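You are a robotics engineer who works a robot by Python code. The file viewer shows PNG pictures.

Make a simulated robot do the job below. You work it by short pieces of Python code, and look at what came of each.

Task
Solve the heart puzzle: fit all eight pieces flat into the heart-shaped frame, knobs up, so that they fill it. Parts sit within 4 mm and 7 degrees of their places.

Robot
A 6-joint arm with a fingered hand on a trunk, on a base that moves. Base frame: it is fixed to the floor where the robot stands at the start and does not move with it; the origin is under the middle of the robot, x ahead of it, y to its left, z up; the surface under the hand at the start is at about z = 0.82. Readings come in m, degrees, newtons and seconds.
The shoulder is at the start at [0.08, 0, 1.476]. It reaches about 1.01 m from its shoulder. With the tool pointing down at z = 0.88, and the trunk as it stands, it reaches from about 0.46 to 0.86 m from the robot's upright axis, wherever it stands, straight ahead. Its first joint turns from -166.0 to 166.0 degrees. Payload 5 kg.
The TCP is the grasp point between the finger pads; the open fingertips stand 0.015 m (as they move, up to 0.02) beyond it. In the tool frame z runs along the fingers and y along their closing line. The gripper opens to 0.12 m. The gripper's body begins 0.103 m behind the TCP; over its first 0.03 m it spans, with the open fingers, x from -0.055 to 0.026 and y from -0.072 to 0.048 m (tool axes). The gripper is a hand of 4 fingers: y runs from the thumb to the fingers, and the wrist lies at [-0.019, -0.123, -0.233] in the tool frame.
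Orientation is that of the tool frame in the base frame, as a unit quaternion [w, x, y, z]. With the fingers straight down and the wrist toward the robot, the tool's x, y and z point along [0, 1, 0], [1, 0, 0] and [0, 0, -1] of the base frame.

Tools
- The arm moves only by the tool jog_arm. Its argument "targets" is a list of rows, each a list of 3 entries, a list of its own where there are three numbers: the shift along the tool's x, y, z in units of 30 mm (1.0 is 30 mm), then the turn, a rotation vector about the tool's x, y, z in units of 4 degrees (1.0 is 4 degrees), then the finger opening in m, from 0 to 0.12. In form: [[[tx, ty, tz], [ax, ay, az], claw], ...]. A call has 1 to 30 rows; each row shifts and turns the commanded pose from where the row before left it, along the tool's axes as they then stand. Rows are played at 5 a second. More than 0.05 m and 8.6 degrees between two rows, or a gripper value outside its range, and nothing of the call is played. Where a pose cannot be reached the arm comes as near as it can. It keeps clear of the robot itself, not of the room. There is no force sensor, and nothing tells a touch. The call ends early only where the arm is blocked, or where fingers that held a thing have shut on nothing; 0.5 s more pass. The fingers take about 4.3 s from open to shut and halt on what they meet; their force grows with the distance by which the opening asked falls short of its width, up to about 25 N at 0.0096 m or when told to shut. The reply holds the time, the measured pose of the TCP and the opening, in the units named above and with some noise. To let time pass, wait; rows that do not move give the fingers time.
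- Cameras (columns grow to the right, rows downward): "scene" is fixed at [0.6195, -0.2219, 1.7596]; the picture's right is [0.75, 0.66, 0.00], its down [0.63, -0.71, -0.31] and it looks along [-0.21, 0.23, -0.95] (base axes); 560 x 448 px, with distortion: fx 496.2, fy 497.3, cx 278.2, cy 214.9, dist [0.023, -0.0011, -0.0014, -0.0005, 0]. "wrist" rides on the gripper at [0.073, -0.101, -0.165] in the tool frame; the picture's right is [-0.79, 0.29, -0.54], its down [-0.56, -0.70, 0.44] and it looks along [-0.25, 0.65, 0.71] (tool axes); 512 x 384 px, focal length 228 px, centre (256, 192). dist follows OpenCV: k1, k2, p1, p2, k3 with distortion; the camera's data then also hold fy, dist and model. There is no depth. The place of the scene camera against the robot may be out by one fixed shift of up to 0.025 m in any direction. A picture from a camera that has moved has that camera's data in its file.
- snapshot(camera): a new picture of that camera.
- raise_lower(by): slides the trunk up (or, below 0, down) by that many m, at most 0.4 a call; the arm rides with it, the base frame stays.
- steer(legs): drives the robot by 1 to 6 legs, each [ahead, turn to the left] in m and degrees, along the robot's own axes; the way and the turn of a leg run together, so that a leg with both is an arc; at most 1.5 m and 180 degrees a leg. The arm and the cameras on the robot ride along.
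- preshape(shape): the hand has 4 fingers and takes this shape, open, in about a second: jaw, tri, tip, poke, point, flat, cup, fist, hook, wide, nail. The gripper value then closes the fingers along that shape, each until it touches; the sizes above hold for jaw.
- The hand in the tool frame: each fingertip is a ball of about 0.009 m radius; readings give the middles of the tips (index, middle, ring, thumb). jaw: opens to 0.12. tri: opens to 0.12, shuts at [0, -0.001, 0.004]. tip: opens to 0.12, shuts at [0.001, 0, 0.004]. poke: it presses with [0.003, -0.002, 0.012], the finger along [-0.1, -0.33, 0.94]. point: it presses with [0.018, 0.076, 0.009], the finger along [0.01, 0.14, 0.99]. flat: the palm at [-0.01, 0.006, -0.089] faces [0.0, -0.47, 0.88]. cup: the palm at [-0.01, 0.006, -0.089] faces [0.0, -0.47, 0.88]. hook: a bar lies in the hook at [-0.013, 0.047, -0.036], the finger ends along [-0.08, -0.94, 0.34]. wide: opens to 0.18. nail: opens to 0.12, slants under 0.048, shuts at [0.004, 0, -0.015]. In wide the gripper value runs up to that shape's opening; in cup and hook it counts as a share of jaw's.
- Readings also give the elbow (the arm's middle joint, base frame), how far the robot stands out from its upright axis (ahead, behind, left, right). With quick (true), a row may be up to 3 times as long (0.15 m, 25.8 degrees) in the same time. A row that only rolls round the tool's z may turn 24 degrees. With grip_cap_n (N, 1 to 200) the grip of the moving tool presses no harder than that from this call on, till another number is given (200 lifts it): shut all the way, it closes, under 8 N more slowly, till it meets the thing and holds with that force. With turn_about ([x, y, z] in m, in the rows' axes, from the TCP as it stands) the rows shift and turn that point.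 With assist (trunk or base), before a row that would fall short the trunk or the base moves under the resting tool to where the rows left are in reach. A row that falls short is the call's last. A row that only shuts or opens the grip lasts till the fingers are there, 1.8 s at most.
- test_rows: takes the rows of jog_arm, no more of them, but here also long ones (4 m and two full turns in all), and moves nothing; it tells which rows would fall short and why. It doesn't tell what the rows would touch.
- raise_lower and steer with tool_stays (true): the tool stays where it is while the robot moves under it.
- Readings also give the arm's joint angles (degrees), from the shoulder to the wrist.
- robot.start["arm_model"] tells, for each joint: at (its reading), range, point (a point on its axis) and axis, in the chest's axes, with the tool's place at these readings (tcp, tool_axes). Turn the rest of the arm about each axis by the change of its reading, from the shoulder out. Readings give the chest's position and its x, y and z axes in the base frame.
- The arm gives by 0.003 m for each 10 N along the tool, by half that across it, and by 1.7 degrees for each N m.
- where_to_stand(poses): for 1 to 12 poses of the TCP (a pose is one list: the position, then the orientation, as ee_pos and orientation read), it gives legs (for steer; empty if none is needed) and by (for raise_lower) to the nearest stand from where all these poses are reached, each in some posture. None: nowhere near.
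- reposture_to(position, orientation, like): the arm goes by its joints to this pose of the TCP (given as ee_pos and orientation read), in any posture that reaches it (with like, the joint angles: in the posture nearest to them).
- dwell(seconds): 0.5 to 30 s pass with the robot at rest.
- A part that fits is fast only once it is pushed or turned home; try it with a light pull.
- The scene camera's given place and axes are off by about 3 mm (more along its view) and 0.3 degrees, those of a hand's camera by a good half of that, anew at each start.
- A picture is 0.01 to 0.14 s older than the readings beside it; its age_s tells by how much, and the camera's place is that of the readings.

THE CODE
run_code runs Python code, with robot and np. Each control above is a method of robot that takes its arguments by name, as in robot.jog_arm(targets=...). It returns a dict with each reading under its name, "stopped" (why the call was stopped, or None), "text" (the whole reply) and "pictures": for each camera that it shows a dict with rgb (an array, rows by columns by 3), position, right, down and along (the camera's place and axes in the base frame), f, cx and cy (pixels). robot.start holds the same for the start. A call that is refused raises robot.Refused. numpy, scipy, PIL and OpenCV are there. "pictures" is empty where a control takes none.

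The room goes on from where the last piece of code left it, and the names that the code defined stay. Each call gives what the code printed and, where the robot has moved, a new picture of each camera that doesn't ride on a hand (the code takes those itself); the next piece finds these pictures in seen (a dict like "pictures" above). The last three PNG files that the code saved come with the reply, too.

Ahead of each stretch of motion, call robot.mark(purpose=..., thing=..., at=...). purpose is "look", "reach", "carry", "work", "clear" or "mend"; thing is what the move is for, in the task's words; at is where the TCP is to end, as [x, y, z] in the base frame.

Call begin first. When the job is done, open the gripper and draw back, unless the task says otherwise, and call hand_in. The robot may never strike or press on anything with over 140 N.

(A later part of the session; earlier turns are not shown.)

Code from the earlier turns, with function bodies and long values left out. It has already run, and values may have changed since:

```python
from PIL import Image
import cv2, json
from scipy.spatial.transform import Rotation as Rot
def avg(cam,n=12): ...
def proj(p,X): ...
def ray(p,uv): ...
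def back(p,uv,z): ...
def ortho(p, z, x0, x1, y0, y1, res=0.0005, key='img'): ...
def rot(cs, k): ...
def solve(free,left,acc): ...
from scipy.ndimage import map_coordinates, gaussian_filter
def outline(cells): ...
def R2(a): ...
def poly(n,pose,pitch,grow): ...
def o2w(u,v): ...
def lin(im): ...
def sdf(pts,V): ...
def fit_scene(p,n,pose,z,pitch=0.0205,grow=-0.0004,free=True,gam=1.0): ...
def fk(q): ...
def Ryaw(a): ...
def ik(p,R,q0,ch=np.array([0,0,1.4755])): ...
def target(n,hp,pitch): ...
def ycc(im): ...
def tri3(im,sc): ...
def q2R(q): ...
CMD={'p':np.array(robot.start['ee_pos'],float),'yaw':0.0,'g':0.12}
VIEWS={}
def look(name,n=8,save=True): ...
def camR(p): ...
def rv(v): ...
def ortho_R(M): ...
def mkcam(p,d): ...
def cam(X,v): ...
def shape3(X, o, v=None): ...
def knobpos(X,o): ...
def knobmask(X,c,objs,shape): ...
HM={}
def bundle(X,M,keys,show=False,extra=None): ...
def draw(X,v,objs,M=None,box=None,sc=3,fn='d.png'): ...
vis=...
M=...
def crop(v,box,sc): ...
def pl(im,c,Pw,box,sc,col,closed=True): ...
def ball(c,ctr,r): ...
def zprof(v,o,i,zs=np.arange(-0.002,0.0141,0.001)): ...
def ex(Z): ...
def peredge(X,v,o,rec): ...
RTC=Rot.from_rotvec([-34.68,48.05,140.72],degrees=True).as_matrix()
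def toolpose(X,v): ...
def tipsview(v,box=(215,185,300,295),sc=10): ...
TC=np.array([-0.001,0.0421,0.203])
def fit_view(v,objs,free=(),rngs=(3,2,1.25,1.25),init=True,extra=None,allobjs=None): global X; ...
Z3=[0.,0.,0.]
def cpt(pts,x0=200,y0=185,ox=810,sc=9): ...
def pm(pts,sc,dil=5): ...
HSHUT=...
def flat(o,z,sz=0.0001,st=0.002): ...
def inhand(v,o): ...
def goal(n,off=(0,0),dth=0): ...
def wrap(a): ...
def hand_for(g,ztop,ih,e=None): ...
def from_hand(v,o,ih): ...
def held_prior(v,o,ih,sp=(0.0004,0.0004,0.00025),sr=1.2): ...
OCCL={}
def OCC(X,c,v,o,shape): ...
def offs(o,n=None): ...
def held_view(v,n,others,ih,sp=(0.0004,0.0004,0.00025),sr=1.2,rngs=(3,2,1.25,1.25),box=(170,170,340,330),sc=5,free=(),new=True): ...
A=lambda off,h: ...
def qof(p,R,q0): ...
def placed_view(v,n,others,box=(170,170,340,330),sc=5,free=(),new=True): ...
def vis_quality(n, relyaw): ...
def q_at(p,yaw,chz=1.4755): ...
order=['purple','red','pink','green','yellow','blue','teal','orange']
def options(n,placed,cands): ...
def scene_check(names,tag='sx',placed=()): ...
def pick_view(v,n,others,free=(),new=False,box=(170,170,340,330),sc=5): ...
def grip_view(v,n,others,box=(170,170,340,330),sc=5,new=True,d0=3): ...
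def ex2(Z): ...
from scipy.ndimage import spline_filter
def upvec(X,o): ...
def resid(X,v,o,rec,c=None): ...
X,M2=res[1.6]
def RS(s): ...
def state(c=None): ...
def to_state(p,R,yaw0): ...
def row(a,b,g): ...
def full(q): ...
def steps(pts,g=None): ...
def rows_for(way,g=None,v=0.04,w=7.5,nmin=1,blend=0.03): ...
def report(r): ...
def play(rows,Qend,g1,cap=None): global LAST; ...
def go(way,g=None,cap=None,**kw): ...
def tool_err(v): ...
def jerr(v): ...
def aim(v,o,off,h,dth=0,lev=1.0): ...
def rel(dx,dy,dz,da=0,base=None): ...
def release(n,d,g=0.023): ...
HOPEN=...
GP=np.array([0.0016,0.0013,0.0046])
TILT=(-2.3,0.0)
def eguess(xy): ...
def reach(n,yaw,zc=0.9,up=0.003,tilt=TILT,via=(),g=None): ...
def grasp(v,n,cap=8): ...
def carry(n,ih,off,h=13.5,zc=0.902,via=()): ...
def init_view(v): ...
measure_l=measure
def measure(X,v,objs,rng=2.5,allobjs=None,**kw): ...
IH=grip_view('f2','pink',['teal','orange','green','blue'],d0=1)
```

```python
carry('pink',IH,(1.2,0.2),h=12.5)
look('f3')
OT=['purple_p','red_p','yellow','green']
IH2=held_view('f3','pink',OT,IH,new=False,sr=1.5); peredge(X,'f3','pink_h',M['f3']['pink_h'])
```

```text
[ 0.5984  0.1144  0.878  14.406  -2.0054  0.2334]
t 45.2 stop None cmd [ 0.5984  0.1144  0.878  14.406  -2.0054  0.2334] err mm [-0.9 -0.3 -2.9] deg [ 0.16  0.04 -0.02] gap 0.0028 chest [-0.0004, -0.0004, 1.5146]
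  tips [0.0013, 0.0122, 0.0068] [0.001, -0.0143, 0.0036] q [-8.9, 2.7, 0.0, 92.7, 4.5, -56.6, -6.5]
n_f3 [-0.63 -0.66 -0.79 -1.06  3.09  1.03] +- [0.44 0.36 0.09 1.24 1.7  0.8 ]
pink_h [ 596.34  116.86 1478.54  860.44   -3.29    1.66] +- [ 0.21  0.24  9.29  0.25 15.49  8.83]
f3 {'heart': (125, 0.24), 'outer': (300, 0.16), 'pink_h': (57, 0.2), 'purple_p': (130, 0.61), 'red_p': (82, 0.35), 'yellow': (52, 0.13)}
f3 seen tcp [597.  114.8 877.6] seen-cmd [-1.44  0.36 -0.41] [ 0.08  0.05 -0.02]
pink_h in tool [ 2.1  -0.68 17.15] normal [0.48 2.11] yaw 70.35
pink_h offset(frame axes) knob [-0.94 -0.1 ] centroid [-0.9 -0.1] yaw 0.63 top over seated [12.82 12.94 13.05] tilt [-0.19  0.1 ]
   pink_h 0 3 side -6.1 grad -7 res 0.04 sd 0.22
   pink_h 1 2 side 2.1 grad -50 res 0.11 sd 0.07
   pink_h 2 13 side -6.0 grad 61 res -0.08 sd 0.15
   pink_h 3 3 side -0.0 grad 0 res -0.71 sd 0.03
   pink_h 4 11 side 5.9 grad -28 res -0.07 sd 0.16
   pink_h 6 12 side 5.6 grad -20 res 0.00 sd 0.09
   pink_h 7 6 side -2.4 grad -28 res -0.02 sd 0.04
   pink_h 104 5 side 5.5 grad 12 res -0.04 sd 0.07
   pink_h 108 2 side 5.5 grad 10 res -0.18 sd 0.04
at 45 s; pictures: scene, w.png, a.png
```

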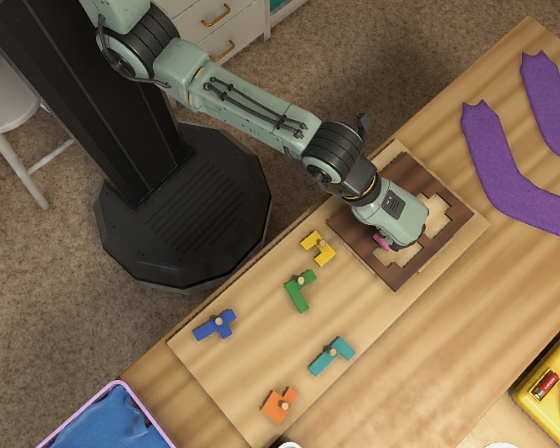

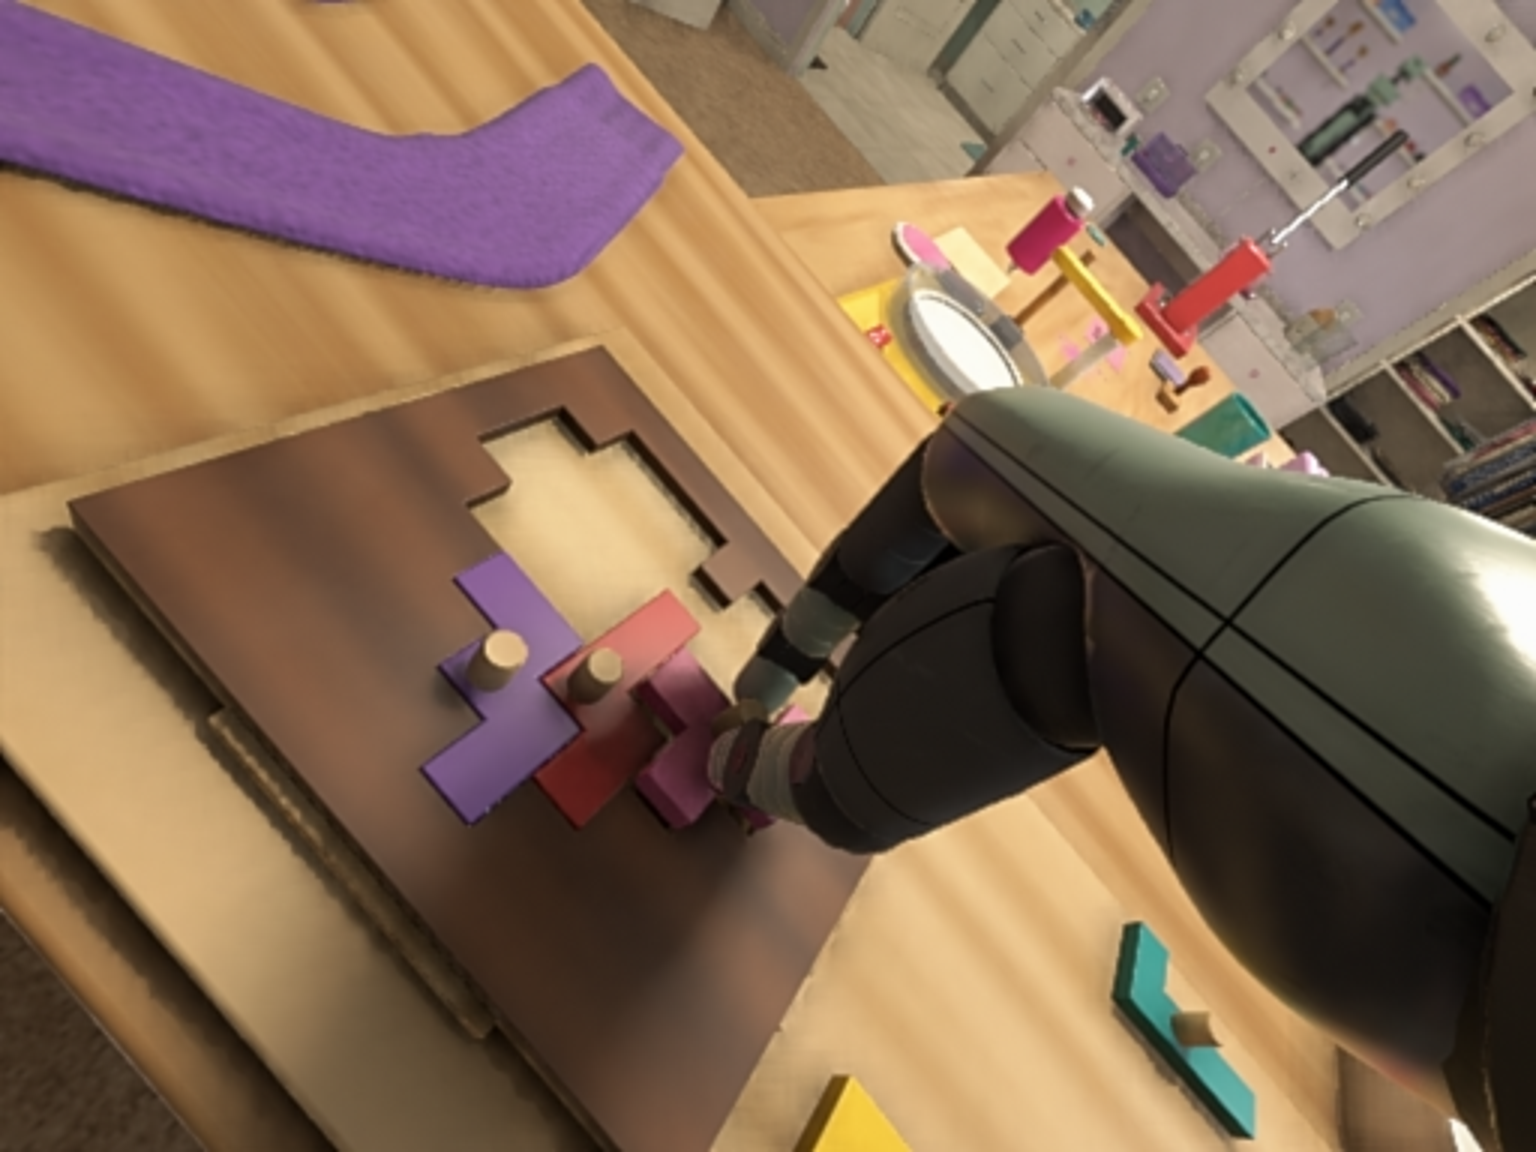

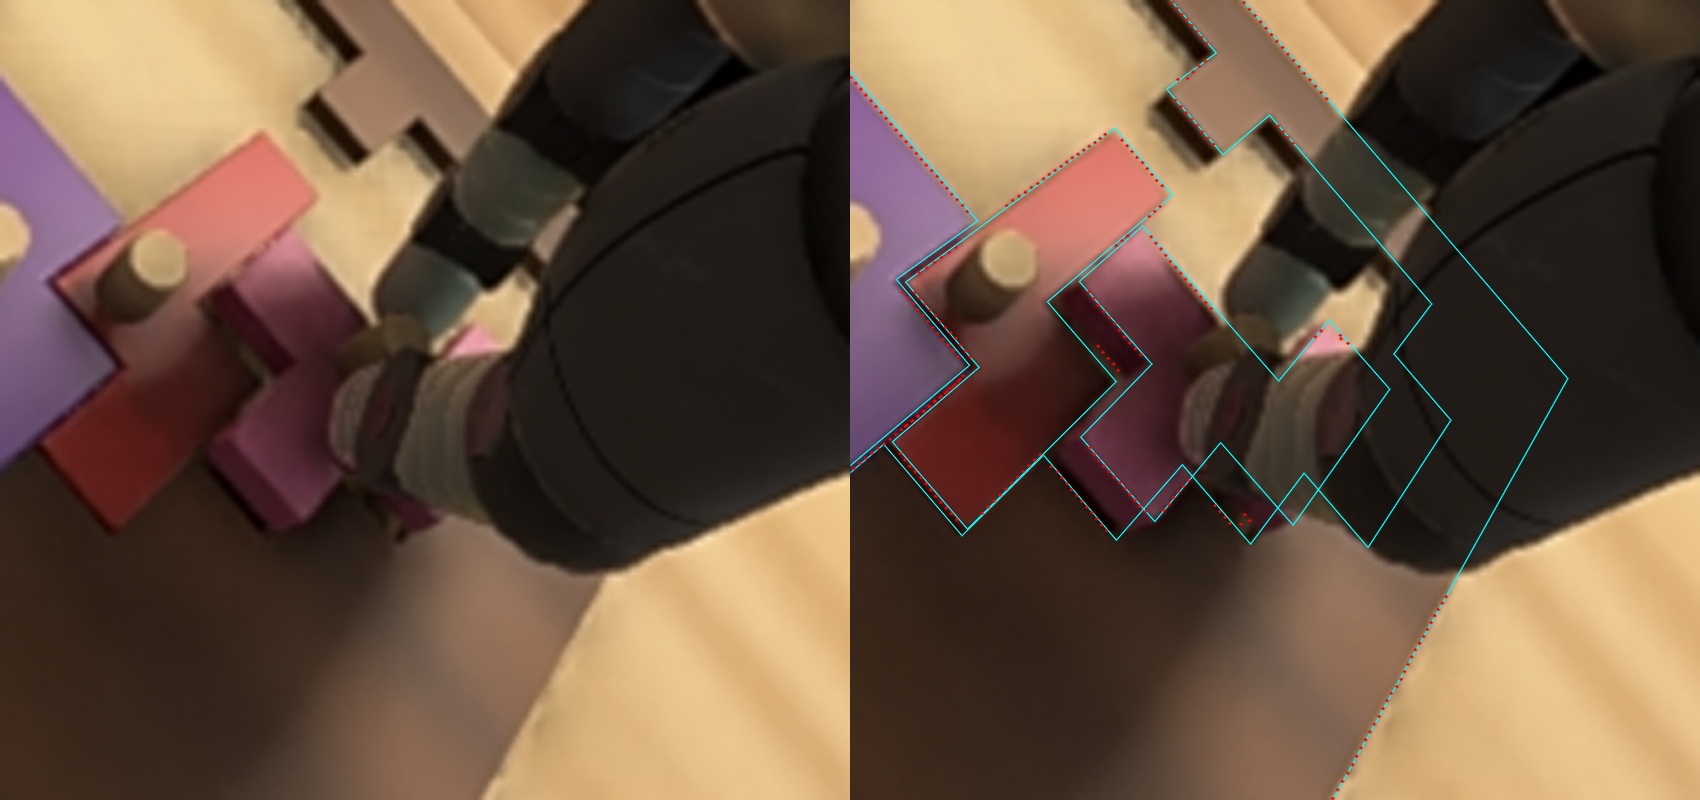

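```python
def held_view(v,n,others,ih,sp=(0.0004,0.0004,0.00025),sr=1.2,rngs=(3,2,1.25,1.25),box=(170,170,340,330),sc=5,new=True):
    if new: look(v,save=False)
    o=n+'_h'; HM[v]=HSHUT; init_view(v); from_hand(v,o,ih); free=[q for q in others if q.endswith('_p')]; OCCL[v]=[o]+free
    p0={q:X[q].copy() for q in free}; hp=held_prior(v,o,ih,sp,sr)
    fit_view(v,['heart','outer',o]+others,[o]+free,extra=lambda Z:np.concatenate([hp(Z)]+[(Z[q]-np.r_[p0[q][:3],X['zi'],0,0])/[.0002,.0002,.006,.00003,.0005,.0005] for q in free]),rngs=rngs)
    for q in free: offs(q)
    tool_err(v); r=inhand(v,o); offs(o)
    Image.fromarray(np.hstack([crop(v,box,sc),draw(X,v,vis[v],M[v],box,sc,None)])).save('a.png'); return r
def fit_view(v,objs,free=(),rngs=(3,2,1.25,1.25),init=True,extra=None,allobjs=None):
    global X
    if init: init_view(v)
    vis[v]=objs
    for j,rg in enumerate(rngs):
        M[v]=measure(X,v,objs,rng=rg,allobjs=allobjs); X=bundle(X,{v:M[v]},['n_'+v]+list(free),extra=extra)
    print(v,{o:(len(r),round(float(np.median(np.abs(resid(X,v,o,r)))),2)) for o,r in M[v].items()})
OT=['purple_p','red_p','yellow','teal']
IH2=held_view('f3','pink',OT,IH,new=False,sr=1.5)
s1=aim('f3','pink_h',(1.2,0.2),10.8,lev=0); s0=state(); print(np.round(s1-s0,4))
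rows,q=steps([s0+(s1-s0)*0.5,s1]); play(rows,q,0.0)
IH3=held_view('f4','pink',OT,IH2,sp=(.0002,.0002,.0001),sr=0.5)
```

```text
f3 {'heart': (125, 0.03), 'outer': (300, 0.08), 'pink_h': (57, 0.08), 'purple_p': (129, 0.29), 'red_p': (82, 0.29), 'yellow': (50, 0.17), 'teal': (132, 0.06)}
purple_p offset(frame axes) knob [-0.22  0.01] centroid [-0.23 -0.  ] yaw -0.14 top over seated [-0. -0. -0.] tilt [0. 0.]
red_p offset(frame axes) knob [-0.17 -0.06] centroid [-0.19 -0.08] yaw -0.16 top over seated [0. 0. 0.] tilt [ 0. -0.]
f3 seen tcp [597.  114.7 877.5] seen-cmd [-1.41  0.31 -0.48] [0.13 0.05 0.02]
pink_h in tool [ 2.1  -0.68 17.15] normal [0.48 2.11] yaw 70.35
pink_h offset(frame axes) knob [-0.92 -0.13] centroid [-0.87 -0.13] yaw 0.67 top over seated [12.79 12.87 12.96] tilt [-0.14  0.09]
[ 0.0021  0.0001 -0.0021 -0.6658 -0.0013 -0.0014]
t 45.9 stop None cmd [ 0.6005  0.1145  0.8759 13.7401 -2.0066  0.232 ] err mm [-1.7  0.  -2.3] deg [ 0.1  -0.05  0.16] gap 0.0028 chest [-0.0002, -0.0001, 1.5146]
  tips [0.0013, 0.0122, 0.0068] [0.001, -0.0143, 0.0036] q [-8.9, 3.0, 0.0, 92.0, 4.1, -56.2, -5.9]
f4 {'heart': (131, 0.04), 'outer': (297, 0.09), 'pink_h': (49, 0.09), 'purple_p': (134, 0.18), 'red_p': (97, 0.28), 'yellow': (44, 0.16), 'teal': (133, 0.06)}
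purple_p offset(frame axes) knob [-0.18 -0.25] centroid [-0.19 -0.26] yaw -0.1 top over seated [-0. -0. -0.] tilt [0. 0.]
red_p offset(frame axes) knob [-0.16  0.04] centroid [-0.22 -0.02] yaw -0.43 top over seated [0. 0. 0.] tilt [ 0. -0.]
f4 seen tcp [599.7 114.4 875.2] seen-cmd [-0.82 -0.14 -0.71] [0.13 0.06 0.19]
pink_h in tool [ 2.09 -0.69 17.15] normal [0.47 2.07] yaw 70.35
pink_h offset(frame axes) knob [ 1.82 -0.18] centroid [ 1.83 -0.18] yaw 0.16 top over seated [10.5  10.57 10.64] tilt [-0.11  0.06]
at 46 s; pictures: scene, a.png
```

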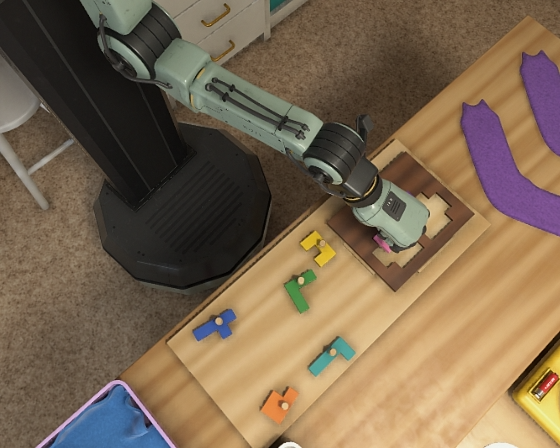

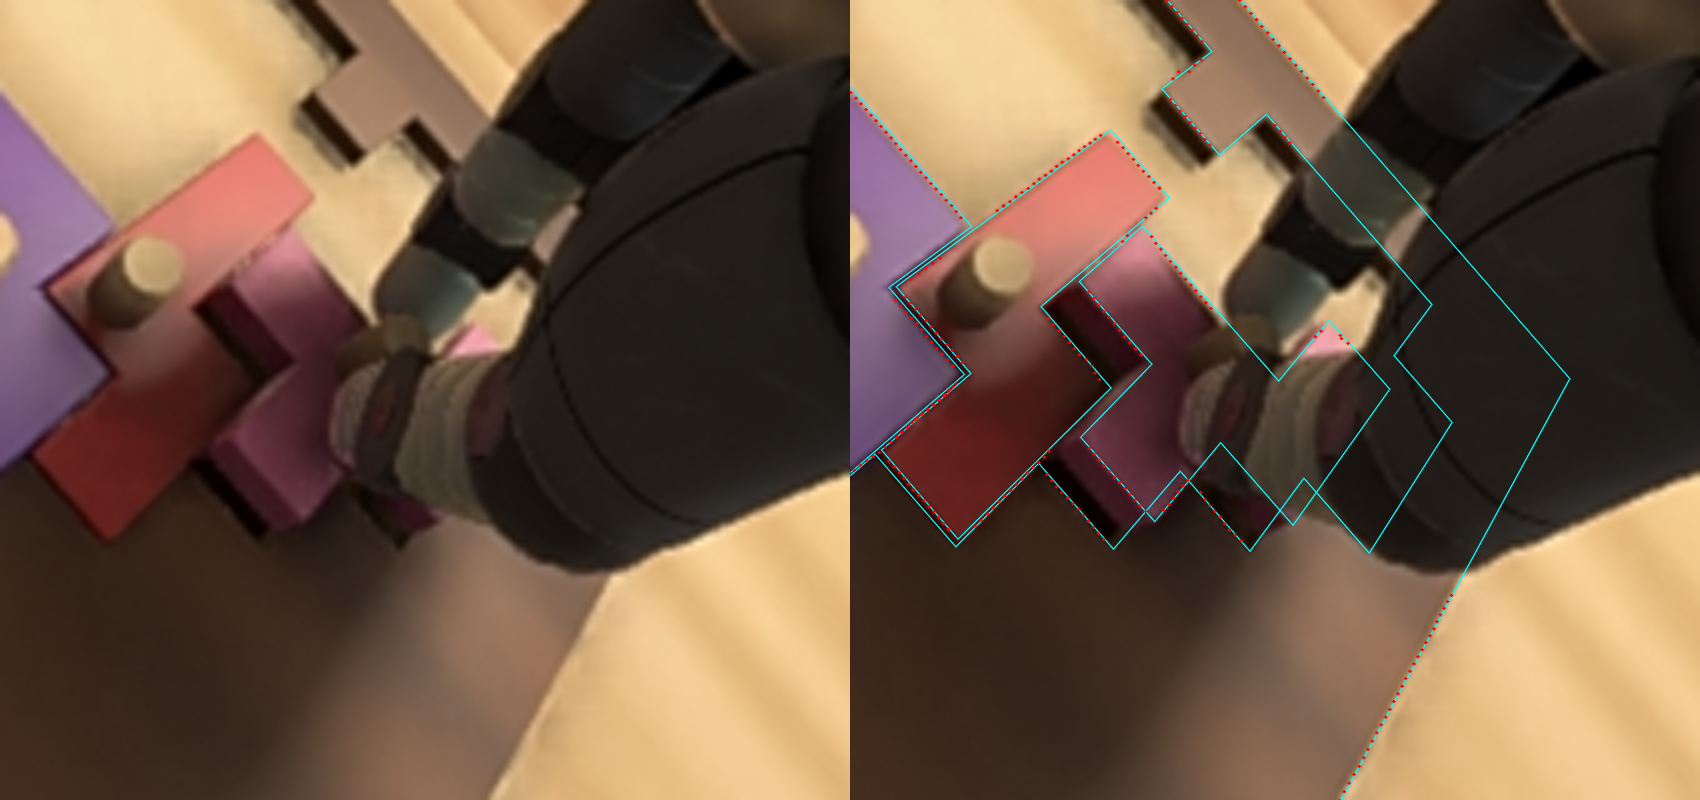

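```python
rows,q=steps([rel(-0.1,0.25,-1.5),rel(-0.3,0.25,-3.3),rel(-0.5,0.25,-5.5)]); play(rows,q,0.0)
IH4=held_view('f5','pink',OT,IH3,sp=(.0003,.0003,.0003),sr=1)
```

```text
t 46.8 stop None cmd [ 0.6001  0.1148  0.8704 13.7401 -2.0066  0.232 ] err mm [-1.5 -0.1 -1.9] deg [ 0.1  -0.05  0.16] gap 0.0028 chest [-0.0003, -0.0003, 1.5146]
  tips [0.0013, 0.0122, 0.0068] [0.001, -0.0143, 0.0036] q [-9.0, 3.0, 0.0, 91.1, 4.0, -55.2, -5.8]
f5 {'heart': (125, 0.04), 'outer': (298, 0.08), 'pink_h': (49, 0.08), 'purple_p': (132, 0.1), 'red_p': (99, 0.2), 'yellow': (44, 0.15), 'teal': (133, 0.08)}
purple_p offset(frame axes) knob [-0.22 -0.41] centroid [-0.23 -0.43] yaw -0.16 top over seated [-0. -0. -0.] tilt [0. 0.]
red_p offset(frame axes) knob [-0.14  0.08] centroid [-0.19  0.02] yaw -0.4 top over seated [0. 0. 0.] tilt [-0. -0.]
f5 seen tcp [599.4 115.  869.9] seen-cmd [-0.62  0.18 -0.54] [ 0.15 -0.    0.18]
pink_h in tool [ 2.09 -0.72 17.17] normal [0.52 1.91] yaw 70.32
pink_h offset(frame axes) knob [1.53 0.4 ] centroid [1.54 0.4 ] yaw 0.13 top over seated [5.12 5.22 5.35] tilt [-0.1  -0.16]
at 47 s; pictures: scene, a.png
```

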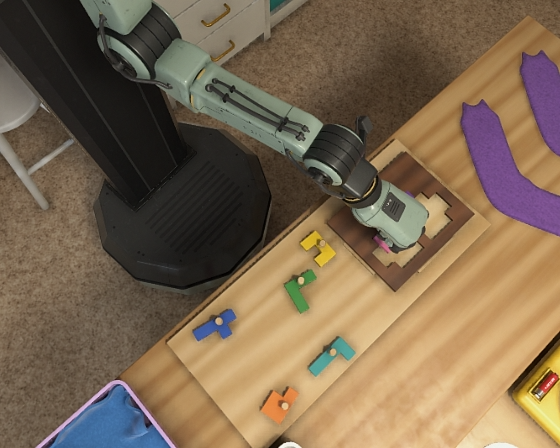

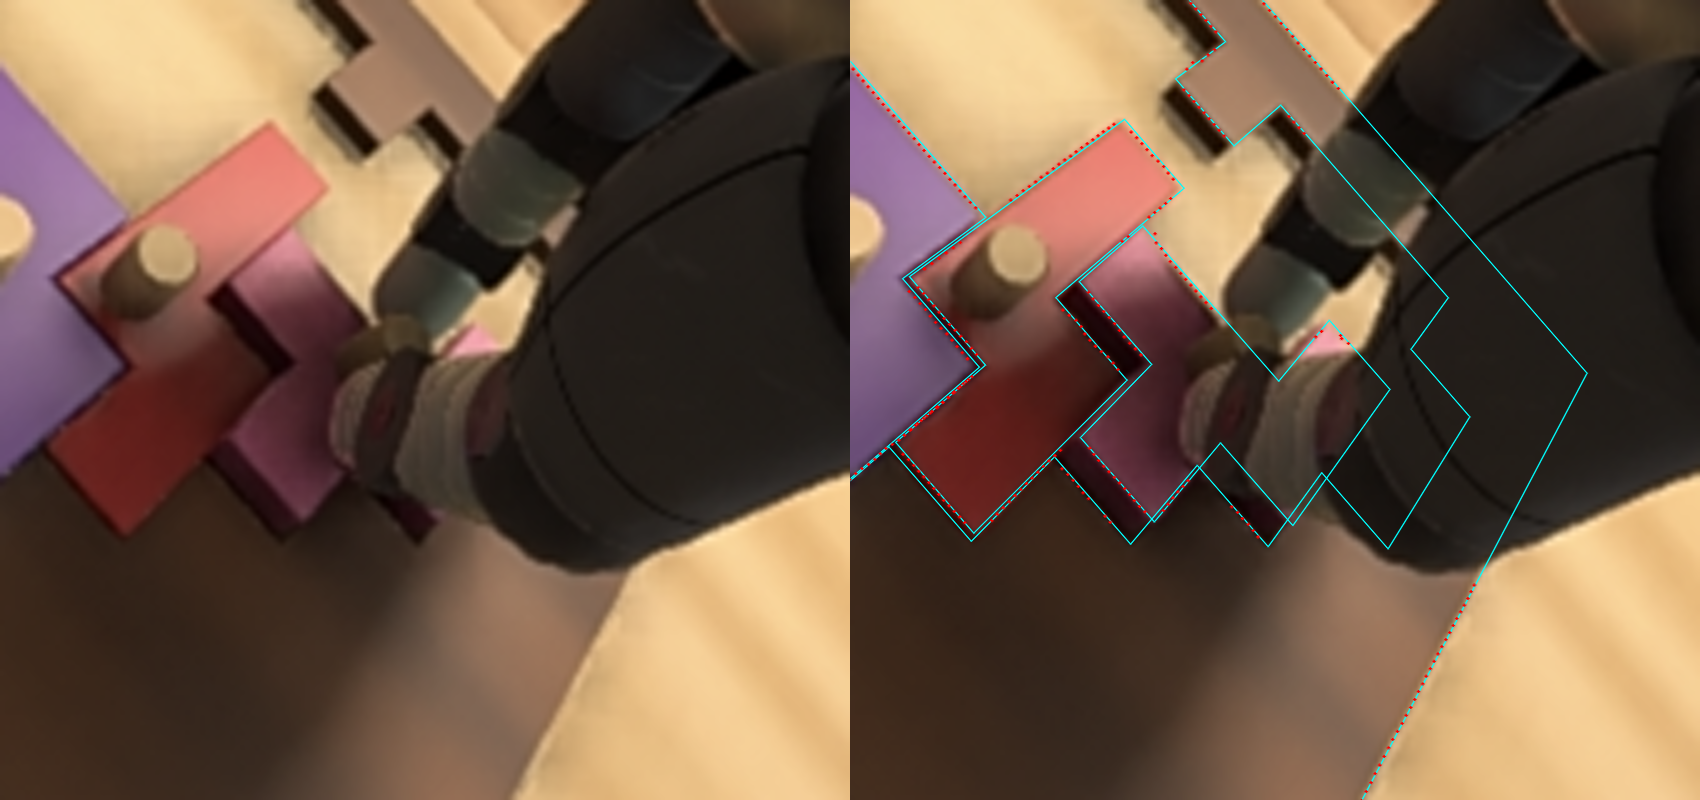

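```python
rows,q=steps([rel(-0.6,-0.1,-1.8),rel(-1.3,-0.2,-3.5),rel(-1.7,-0.2,-4.5)]); play(rows,q,0.0)
IH5=held_view('f6','pink',OT,IH4,sp=(.0003,.0003,.0003),sr=1)
```

```text
t 47.7 stop None cmd [ 0.5983  0.1148  0.8659 13.7401 -2.0066  0.232 ] err mm [-1.2 -0.1 -2.7] deg [ 0.1  -0.05  0.16] gap 0.0037 chest [-0.0002, -0.0003, 1.5146]
  tips [0.0034, 0.0121, 0.006] [0.0006, -0.0142, 0.0044] q [-9.1, 2.8, 0.0, 90.4, 4.1, -54.4, -5.9]
f6 {'heart': (110, 0.04), 'outer': (297, 0.06), 'pink_h': (49, 0.08), 'purple_p': (139, 0.09), 'red_p': (107, 0.23), 'yellow': (49, 0.15), 'teal': (136, 0.07)}
purple_p offset(frame axes) knob [-0.24 -0.48] centroid [-0.25 -0.49] yaw -0.15 top over seated [-0. -0. -0.] tilt [0. 0.]
red_p offset(frame axes) knob [-0.13  0.2 ] centroid [-0.21  0.12] yaw -0.62 top over seated [-0.  0.  0.] tilt [ 0. -0.]
f6 seen tcp [597.7 115.  864.8] seen-cmd [-0.6   0.19 -1.16] [ 0.15 -0.01  0.21]
pink_h in tool [ 2.09 -0.64 17.13] normal [0.35 1.74] yaw 69.71
pink_h offset(frame axes) knob [-0.07  0.27] centroid [-0.11  0.27] yaw -0.45 top over seated [-0.03  0.14  0.26] tilt [ 0.09 -0.29]
at 48 s; pictures: scene, a.png
```

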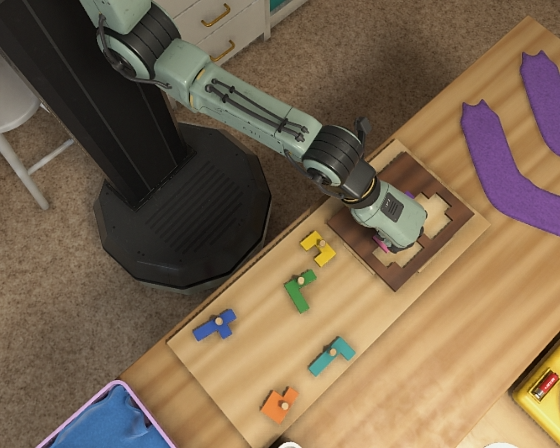

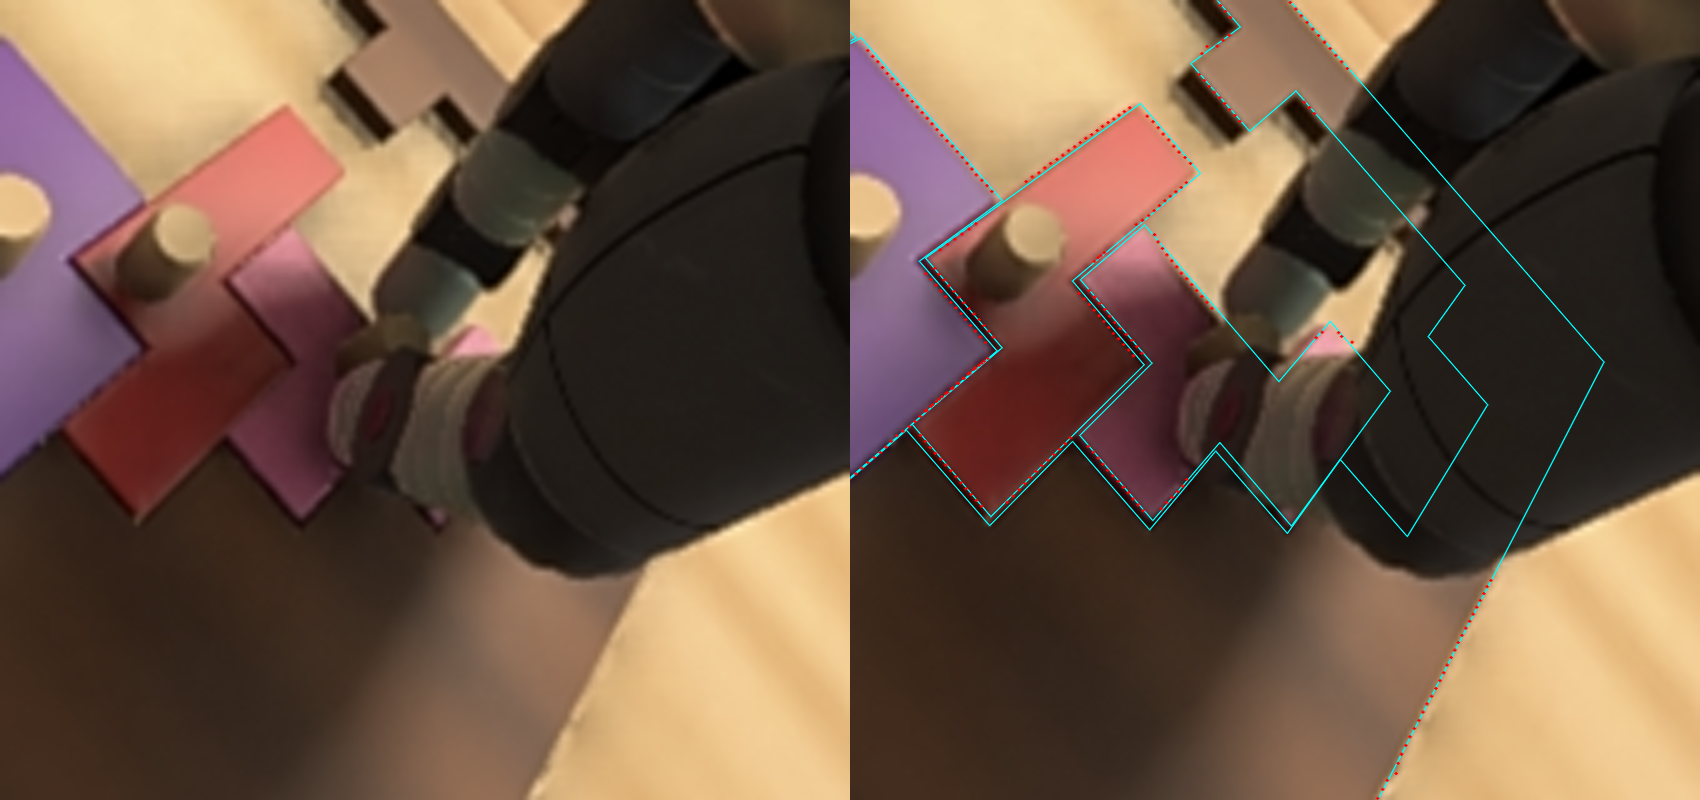

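```python
release('pink',(-0.2,-0.1,-0.2,0.2),g=0.026)
HOPEN=HM['w2']|HOPEN
placed_view('f7','pink',OT,free=['purple_p','red_p'])
scene_check(order[3:])
```

```text
t 49.6 stop None cmd [ 0.5981  0.1147  0.8657 13.9401 -2.0066  0.232 ] err mm [-1.6 -0.2 -3.1] deg [ 0.1  -0.05 -0.04] gap 0.0271 chest [-0.0004, -0.0003, 1.5146]
  tips [0.0006, 0.0222, 0.0048] [-0.0002, -0.0235, 0.0024] q [-9.0, 2.7, 0.0, 90.6, 4.1, -54.4, -6.0]
f7 {'heart': (112, 0.04), 'outer': (284, 0.06), 'pink_p': (46, 0.05), 'purple_p': (136, 0.1), 'red_p': (124, 0.2), 'yellow': (52, 0.16), 'teal': (135, 0.06)}
f7 seen tcp [596.9 114.2 864.6] seen-cmd [-1.22 -0.45 -1.14] [ 0.16 -0.02 -0.01]
pink_p offset(frame axes) knob [-0.53  1.31] centroid [-0.54  1.31] yaw -0.2 top over seated [0.08 0.09 0.09] tilt [-0.   -0.01]
purple_p offset(frame axes) knob [-0.25 -0.55] centroid [-0.26 -0.57] yaw -0.22 top over seated [-0.03 -0.01  0.  ] tilt [0.02 0.03]
red_p offset(frame axes) knob [-0.07  0.3 ] centroid [-0.17  0.21] yaw -0.68 top over seated [0.01 0.02 0.04] tilt [-0.   -0.02]
cells still in place (of 4): {'green': 4, 'yellow': 4, 'blue': 4, 'teal': 4, 'orange': 4}
at 50 s; pictures: scene, a.png
```

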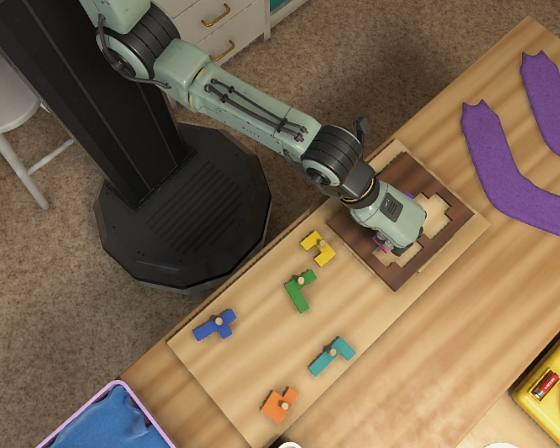

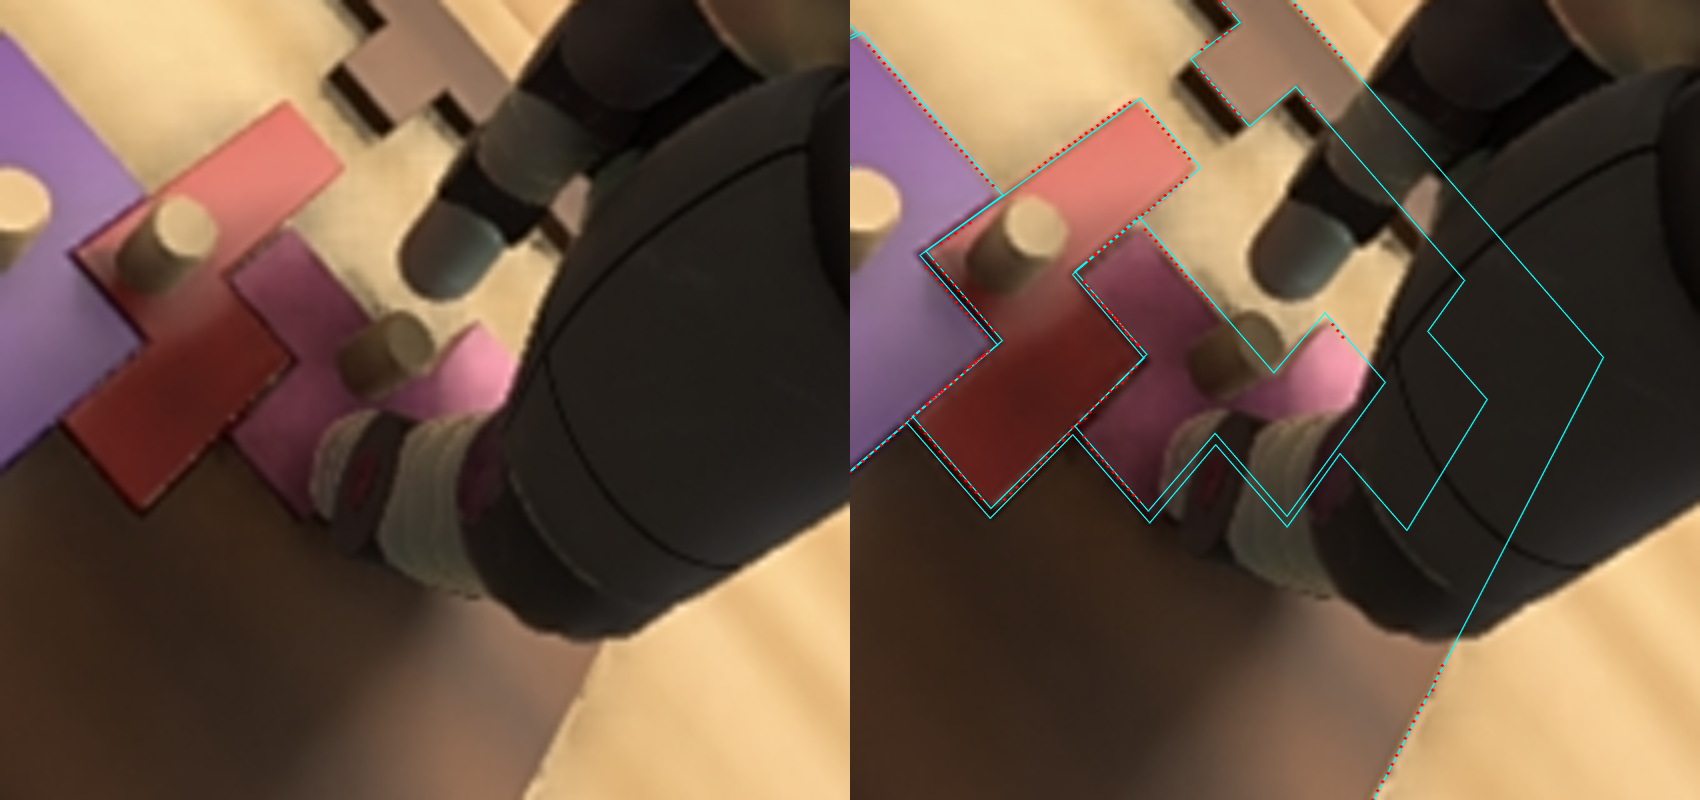

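```python
measure_c=measure
def measure(X,v,objs,rng=2.5,allobjs=None,**kw):
    out=measure_c(X,v,objs,rng,allobjs,**kw)
    low=[q for q in objs if q.endswith('_p') or (q.endswith('_h') and X[q][3]<X['zi'][0]+0.003)]
    for o in list(out):
        if o not in low and o!='heart': continue
        rec=out[o]; V=shape3(X,o); i=rec[:,0].astype(int)%100; A=V[i]; d=np.roll(V,-1,0)[i]-A; n=np.c_[d[:,1],-d[:,0]]; n/=np.linalg.norm(n,axis=1)[:,None]
        Pw=(A+rec[:,1:2]*d)[:,:2]+n*0.004; keep=np.ones(len(rec),bool)
        for q in low+[q for q in objs if q.endswith('_h')]:
            if q!=o: keep&=sdf(Pw,shape3(X,q)[:,:2])>0
        if o!='heart': rec[sdf(Pw,shape3(X,'heart')[:,:2])>0,6]*=0.5
        if keep.any(): out[o]=rec[keep]
        else: del out[o]
    return out
X['pink_p'][:3]=goal('pink',(-0.4,-0.1),-0.2)
reach('green',82)
look('g1')
pick_view('g1','green',['heart','outer','yellow','teal'])
```

```text
t 53.1 stop None cmd [ 0.5394 -0.0646  0.8629 82.     -2.3     0.    ] err mm [-2.5 -0.7 -1.8] deg [ 0.11 -0.07 -0.15] gap 0.0271 chest [-0.0003, -0.0004, 1.5146]
  tips [0.0006, 0.0222, 0.0048] [0.0005, -0.0233, 0.0023] q [23.4, 17.7, 0.0, 70.0, 38.2, -97.8, -103.3]
g1 {'green': (47, 0.06), 'heart': (42, 0.21), 'outer': (72, 0.12), 'yellow': (73, 0.1), 'teal': (131, 0.06)}
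green changed by [-0.03 -0.09 -0.06]
g1 seen tcp [537.4 -65.1 861.2] seen-cmd [-2.   -0.44 -1.71] [ 0.28 -0.15 -0.1 ]
knob base in tool [ 0.45  1.45 18.82]
g1 qcmd [  23.28   17.97   70.37   38.13  -98.31 -102.97] seen-cmd [ 0.29 -0.27 -0.    0.26  0.11 -0.34] read-cmd [ 0.12 -0.27 -0.37  0.07  0.51 -0.33]
at 53 s; pictures: scene, w.png, a.png
```

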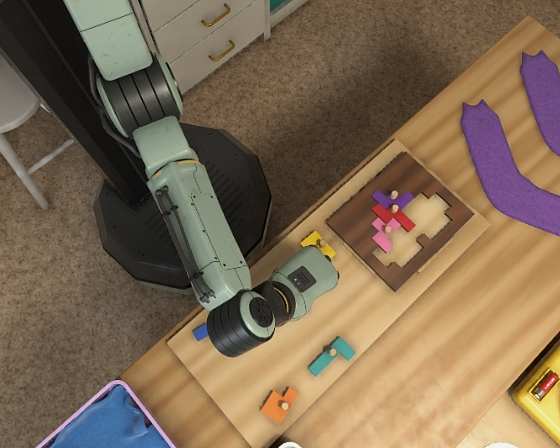

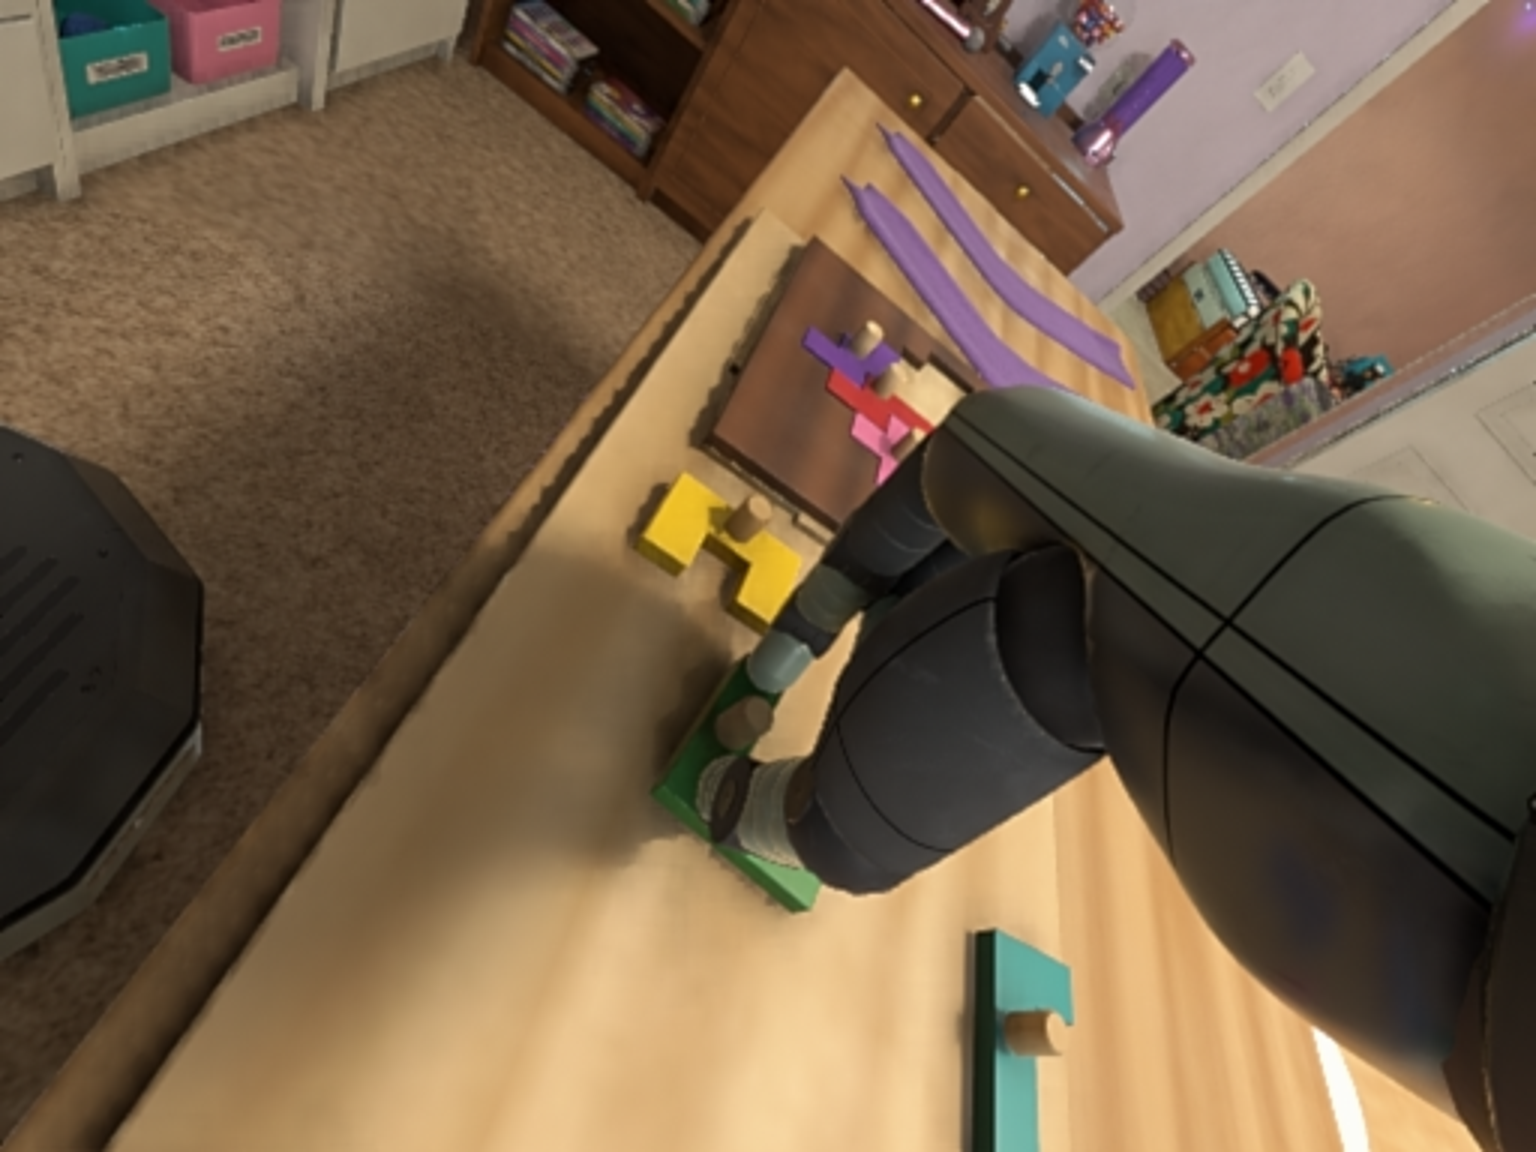

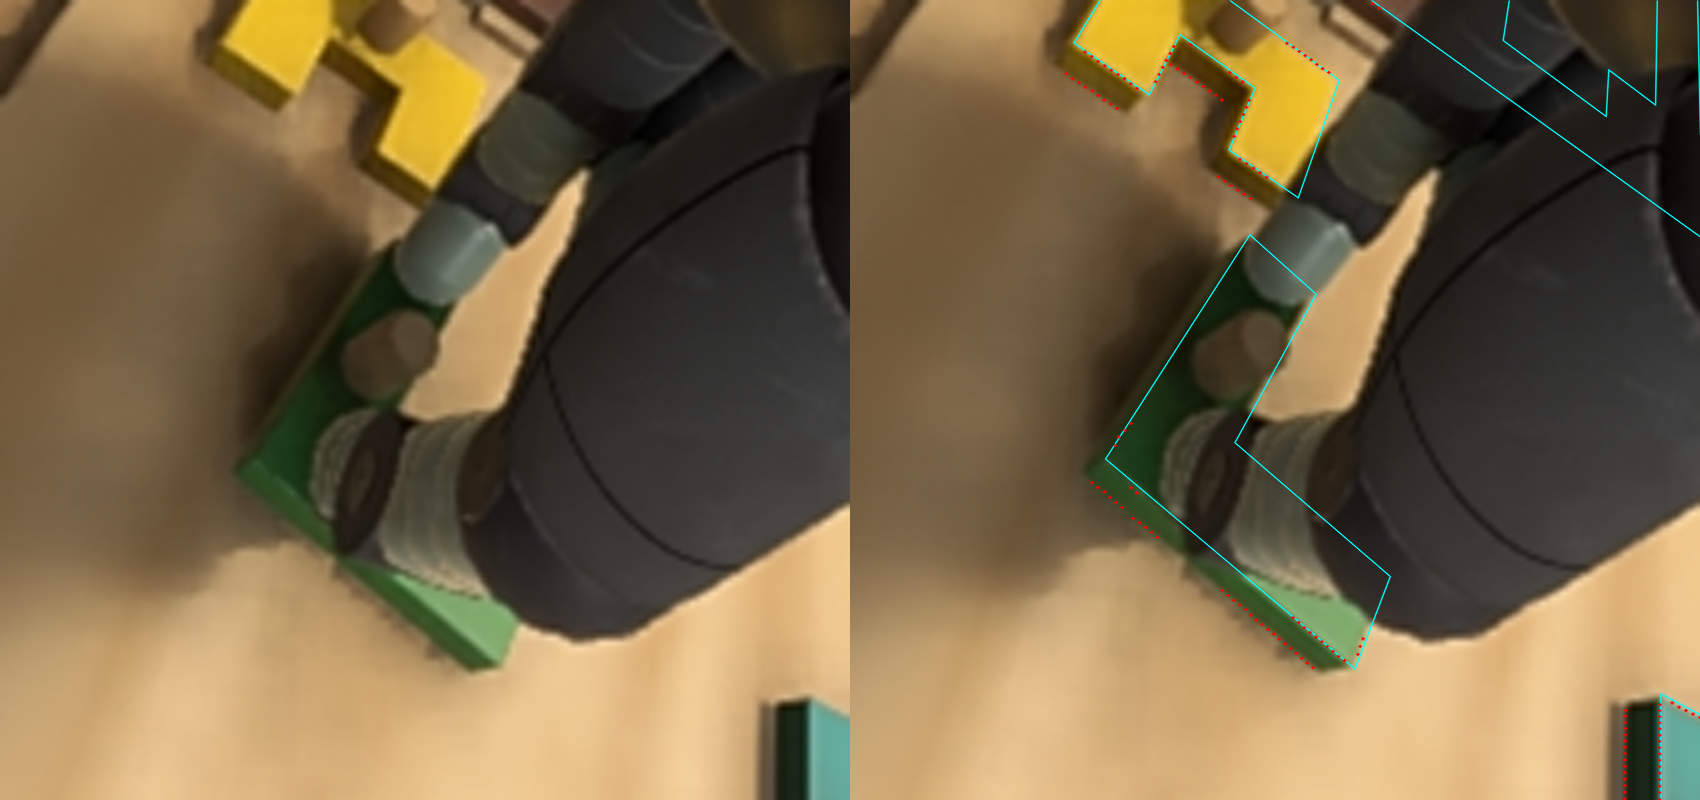

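```python
grasp('g1','green')
IH=grip_view('g2','green',['outer','yellow','teal'],d0=1); peredge(X,'g2','green_g',M['g2']['green_g'])
def scene_placed(tag,names,show=True):
    global X
    VIEWS[tag]=avg('scene',4); OCCL[tag]=names; Z=dict(X)
    for q in names: Z[q]=np.r_[goal(q[:-2]),X['zi'],0,0]
    p0={q:Z[q].copy() for q in names}
    for rg in (1.25,1.0):
        m=measure(Z,tag,names,rng=rg); Z=bundle(Z,{tag:m},names,extra=lambda Z:np.concatenate([(Z[q]-p0[q])/[.001,.001,.03,.00003,.0005,.0005] for q in names]))
    old=X; X=Z
    for q in names: offs(q)
    X=old
    draw(Z,tag,names+['heart'],m,(355,175,465,280),10,'s.png')
scene_placed('s3',['purple_p','red_p','pink_p'])
```

```text
corr [ 1.28  0.62 -2.2 ]
t 54.9 stop None cmd [ 0.5407 -0.064   0.8607 82.     -2.3     0.    ] err mm [-1.7 -0.9 -2.6] deg [ 0.1  -0.19 -0.15] gap 0.0063 chest [-0.0004, -0.0004, 1.5146]
  tips [0.003, 0.0103, 0.0048] [-0.0007, -0.0154, 0.0023] q [23.3, 18.0, 0.0, 69.3, 38.2, -97.3, -103.5]
g2 {'green_g': (116, 0.1), 'outer': (80, 0.08), 'yellow': (77, 0.09), 'teal': (130, 0.05)}
moved on closing [-2.44 -3.6  13.45]
g2 seen tcp [539.4 -64.6 859.3] seen-cmd [-1.3  -0.6  -1.38] [ 0.22 -0.15 -0.14]
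g2 qcmd [  23.16   18.17   69.69   38.1   -97.86 -103.16] seen-cmd [ 0.26 -0.19 -0.04  0.22  0.14 -0.28] read-cmd [ 0.14 -0.17 -0.39  0.1   0.56 -0.34]
green_g in tool [ 4.25 -3.08 16.73] normal [-0.11  2.53] yaw -86.73
   green_g 0 38 side 4.5 grad -37 res -0.13 sd 0.25
   green_g 1 5 side -6.0 grad 32 res -0.10 sd 0.11
   green_g 4 3 side -5.7 grad 68 res -0.14 sd 0.05
   green_g 5 16 side 3.8 grad -8 res -0.17 sd 0.26
   green_g 100 37 side 4.2 grad 33 res 0.04 sd 0.11
   green_g 105 17 side 3.4 grad 9 res -0.47 sd 0.25
purple_p offset(frame axes) knob [-0.33  0.14] centroid [-0.32  0.15] yaw 0.14 top over seated [0. 0. 0.] tilt [ 0. -0.]
red_p offset(frame axes) knob [-0.25  0.55] centroid [-0.26  0.55] yaw -0.04 top over seated [0. 0. 0.] tilt [ 0. -0.]
pink_p offset(frame axes) knob [-0.33  0.03] centroid [-0.34  0.03] yaw -0.09 top over seated [0. 0. 0.] tilt [-0. -0.]
at 55 s; pictures: scene, a.png, s.png
```

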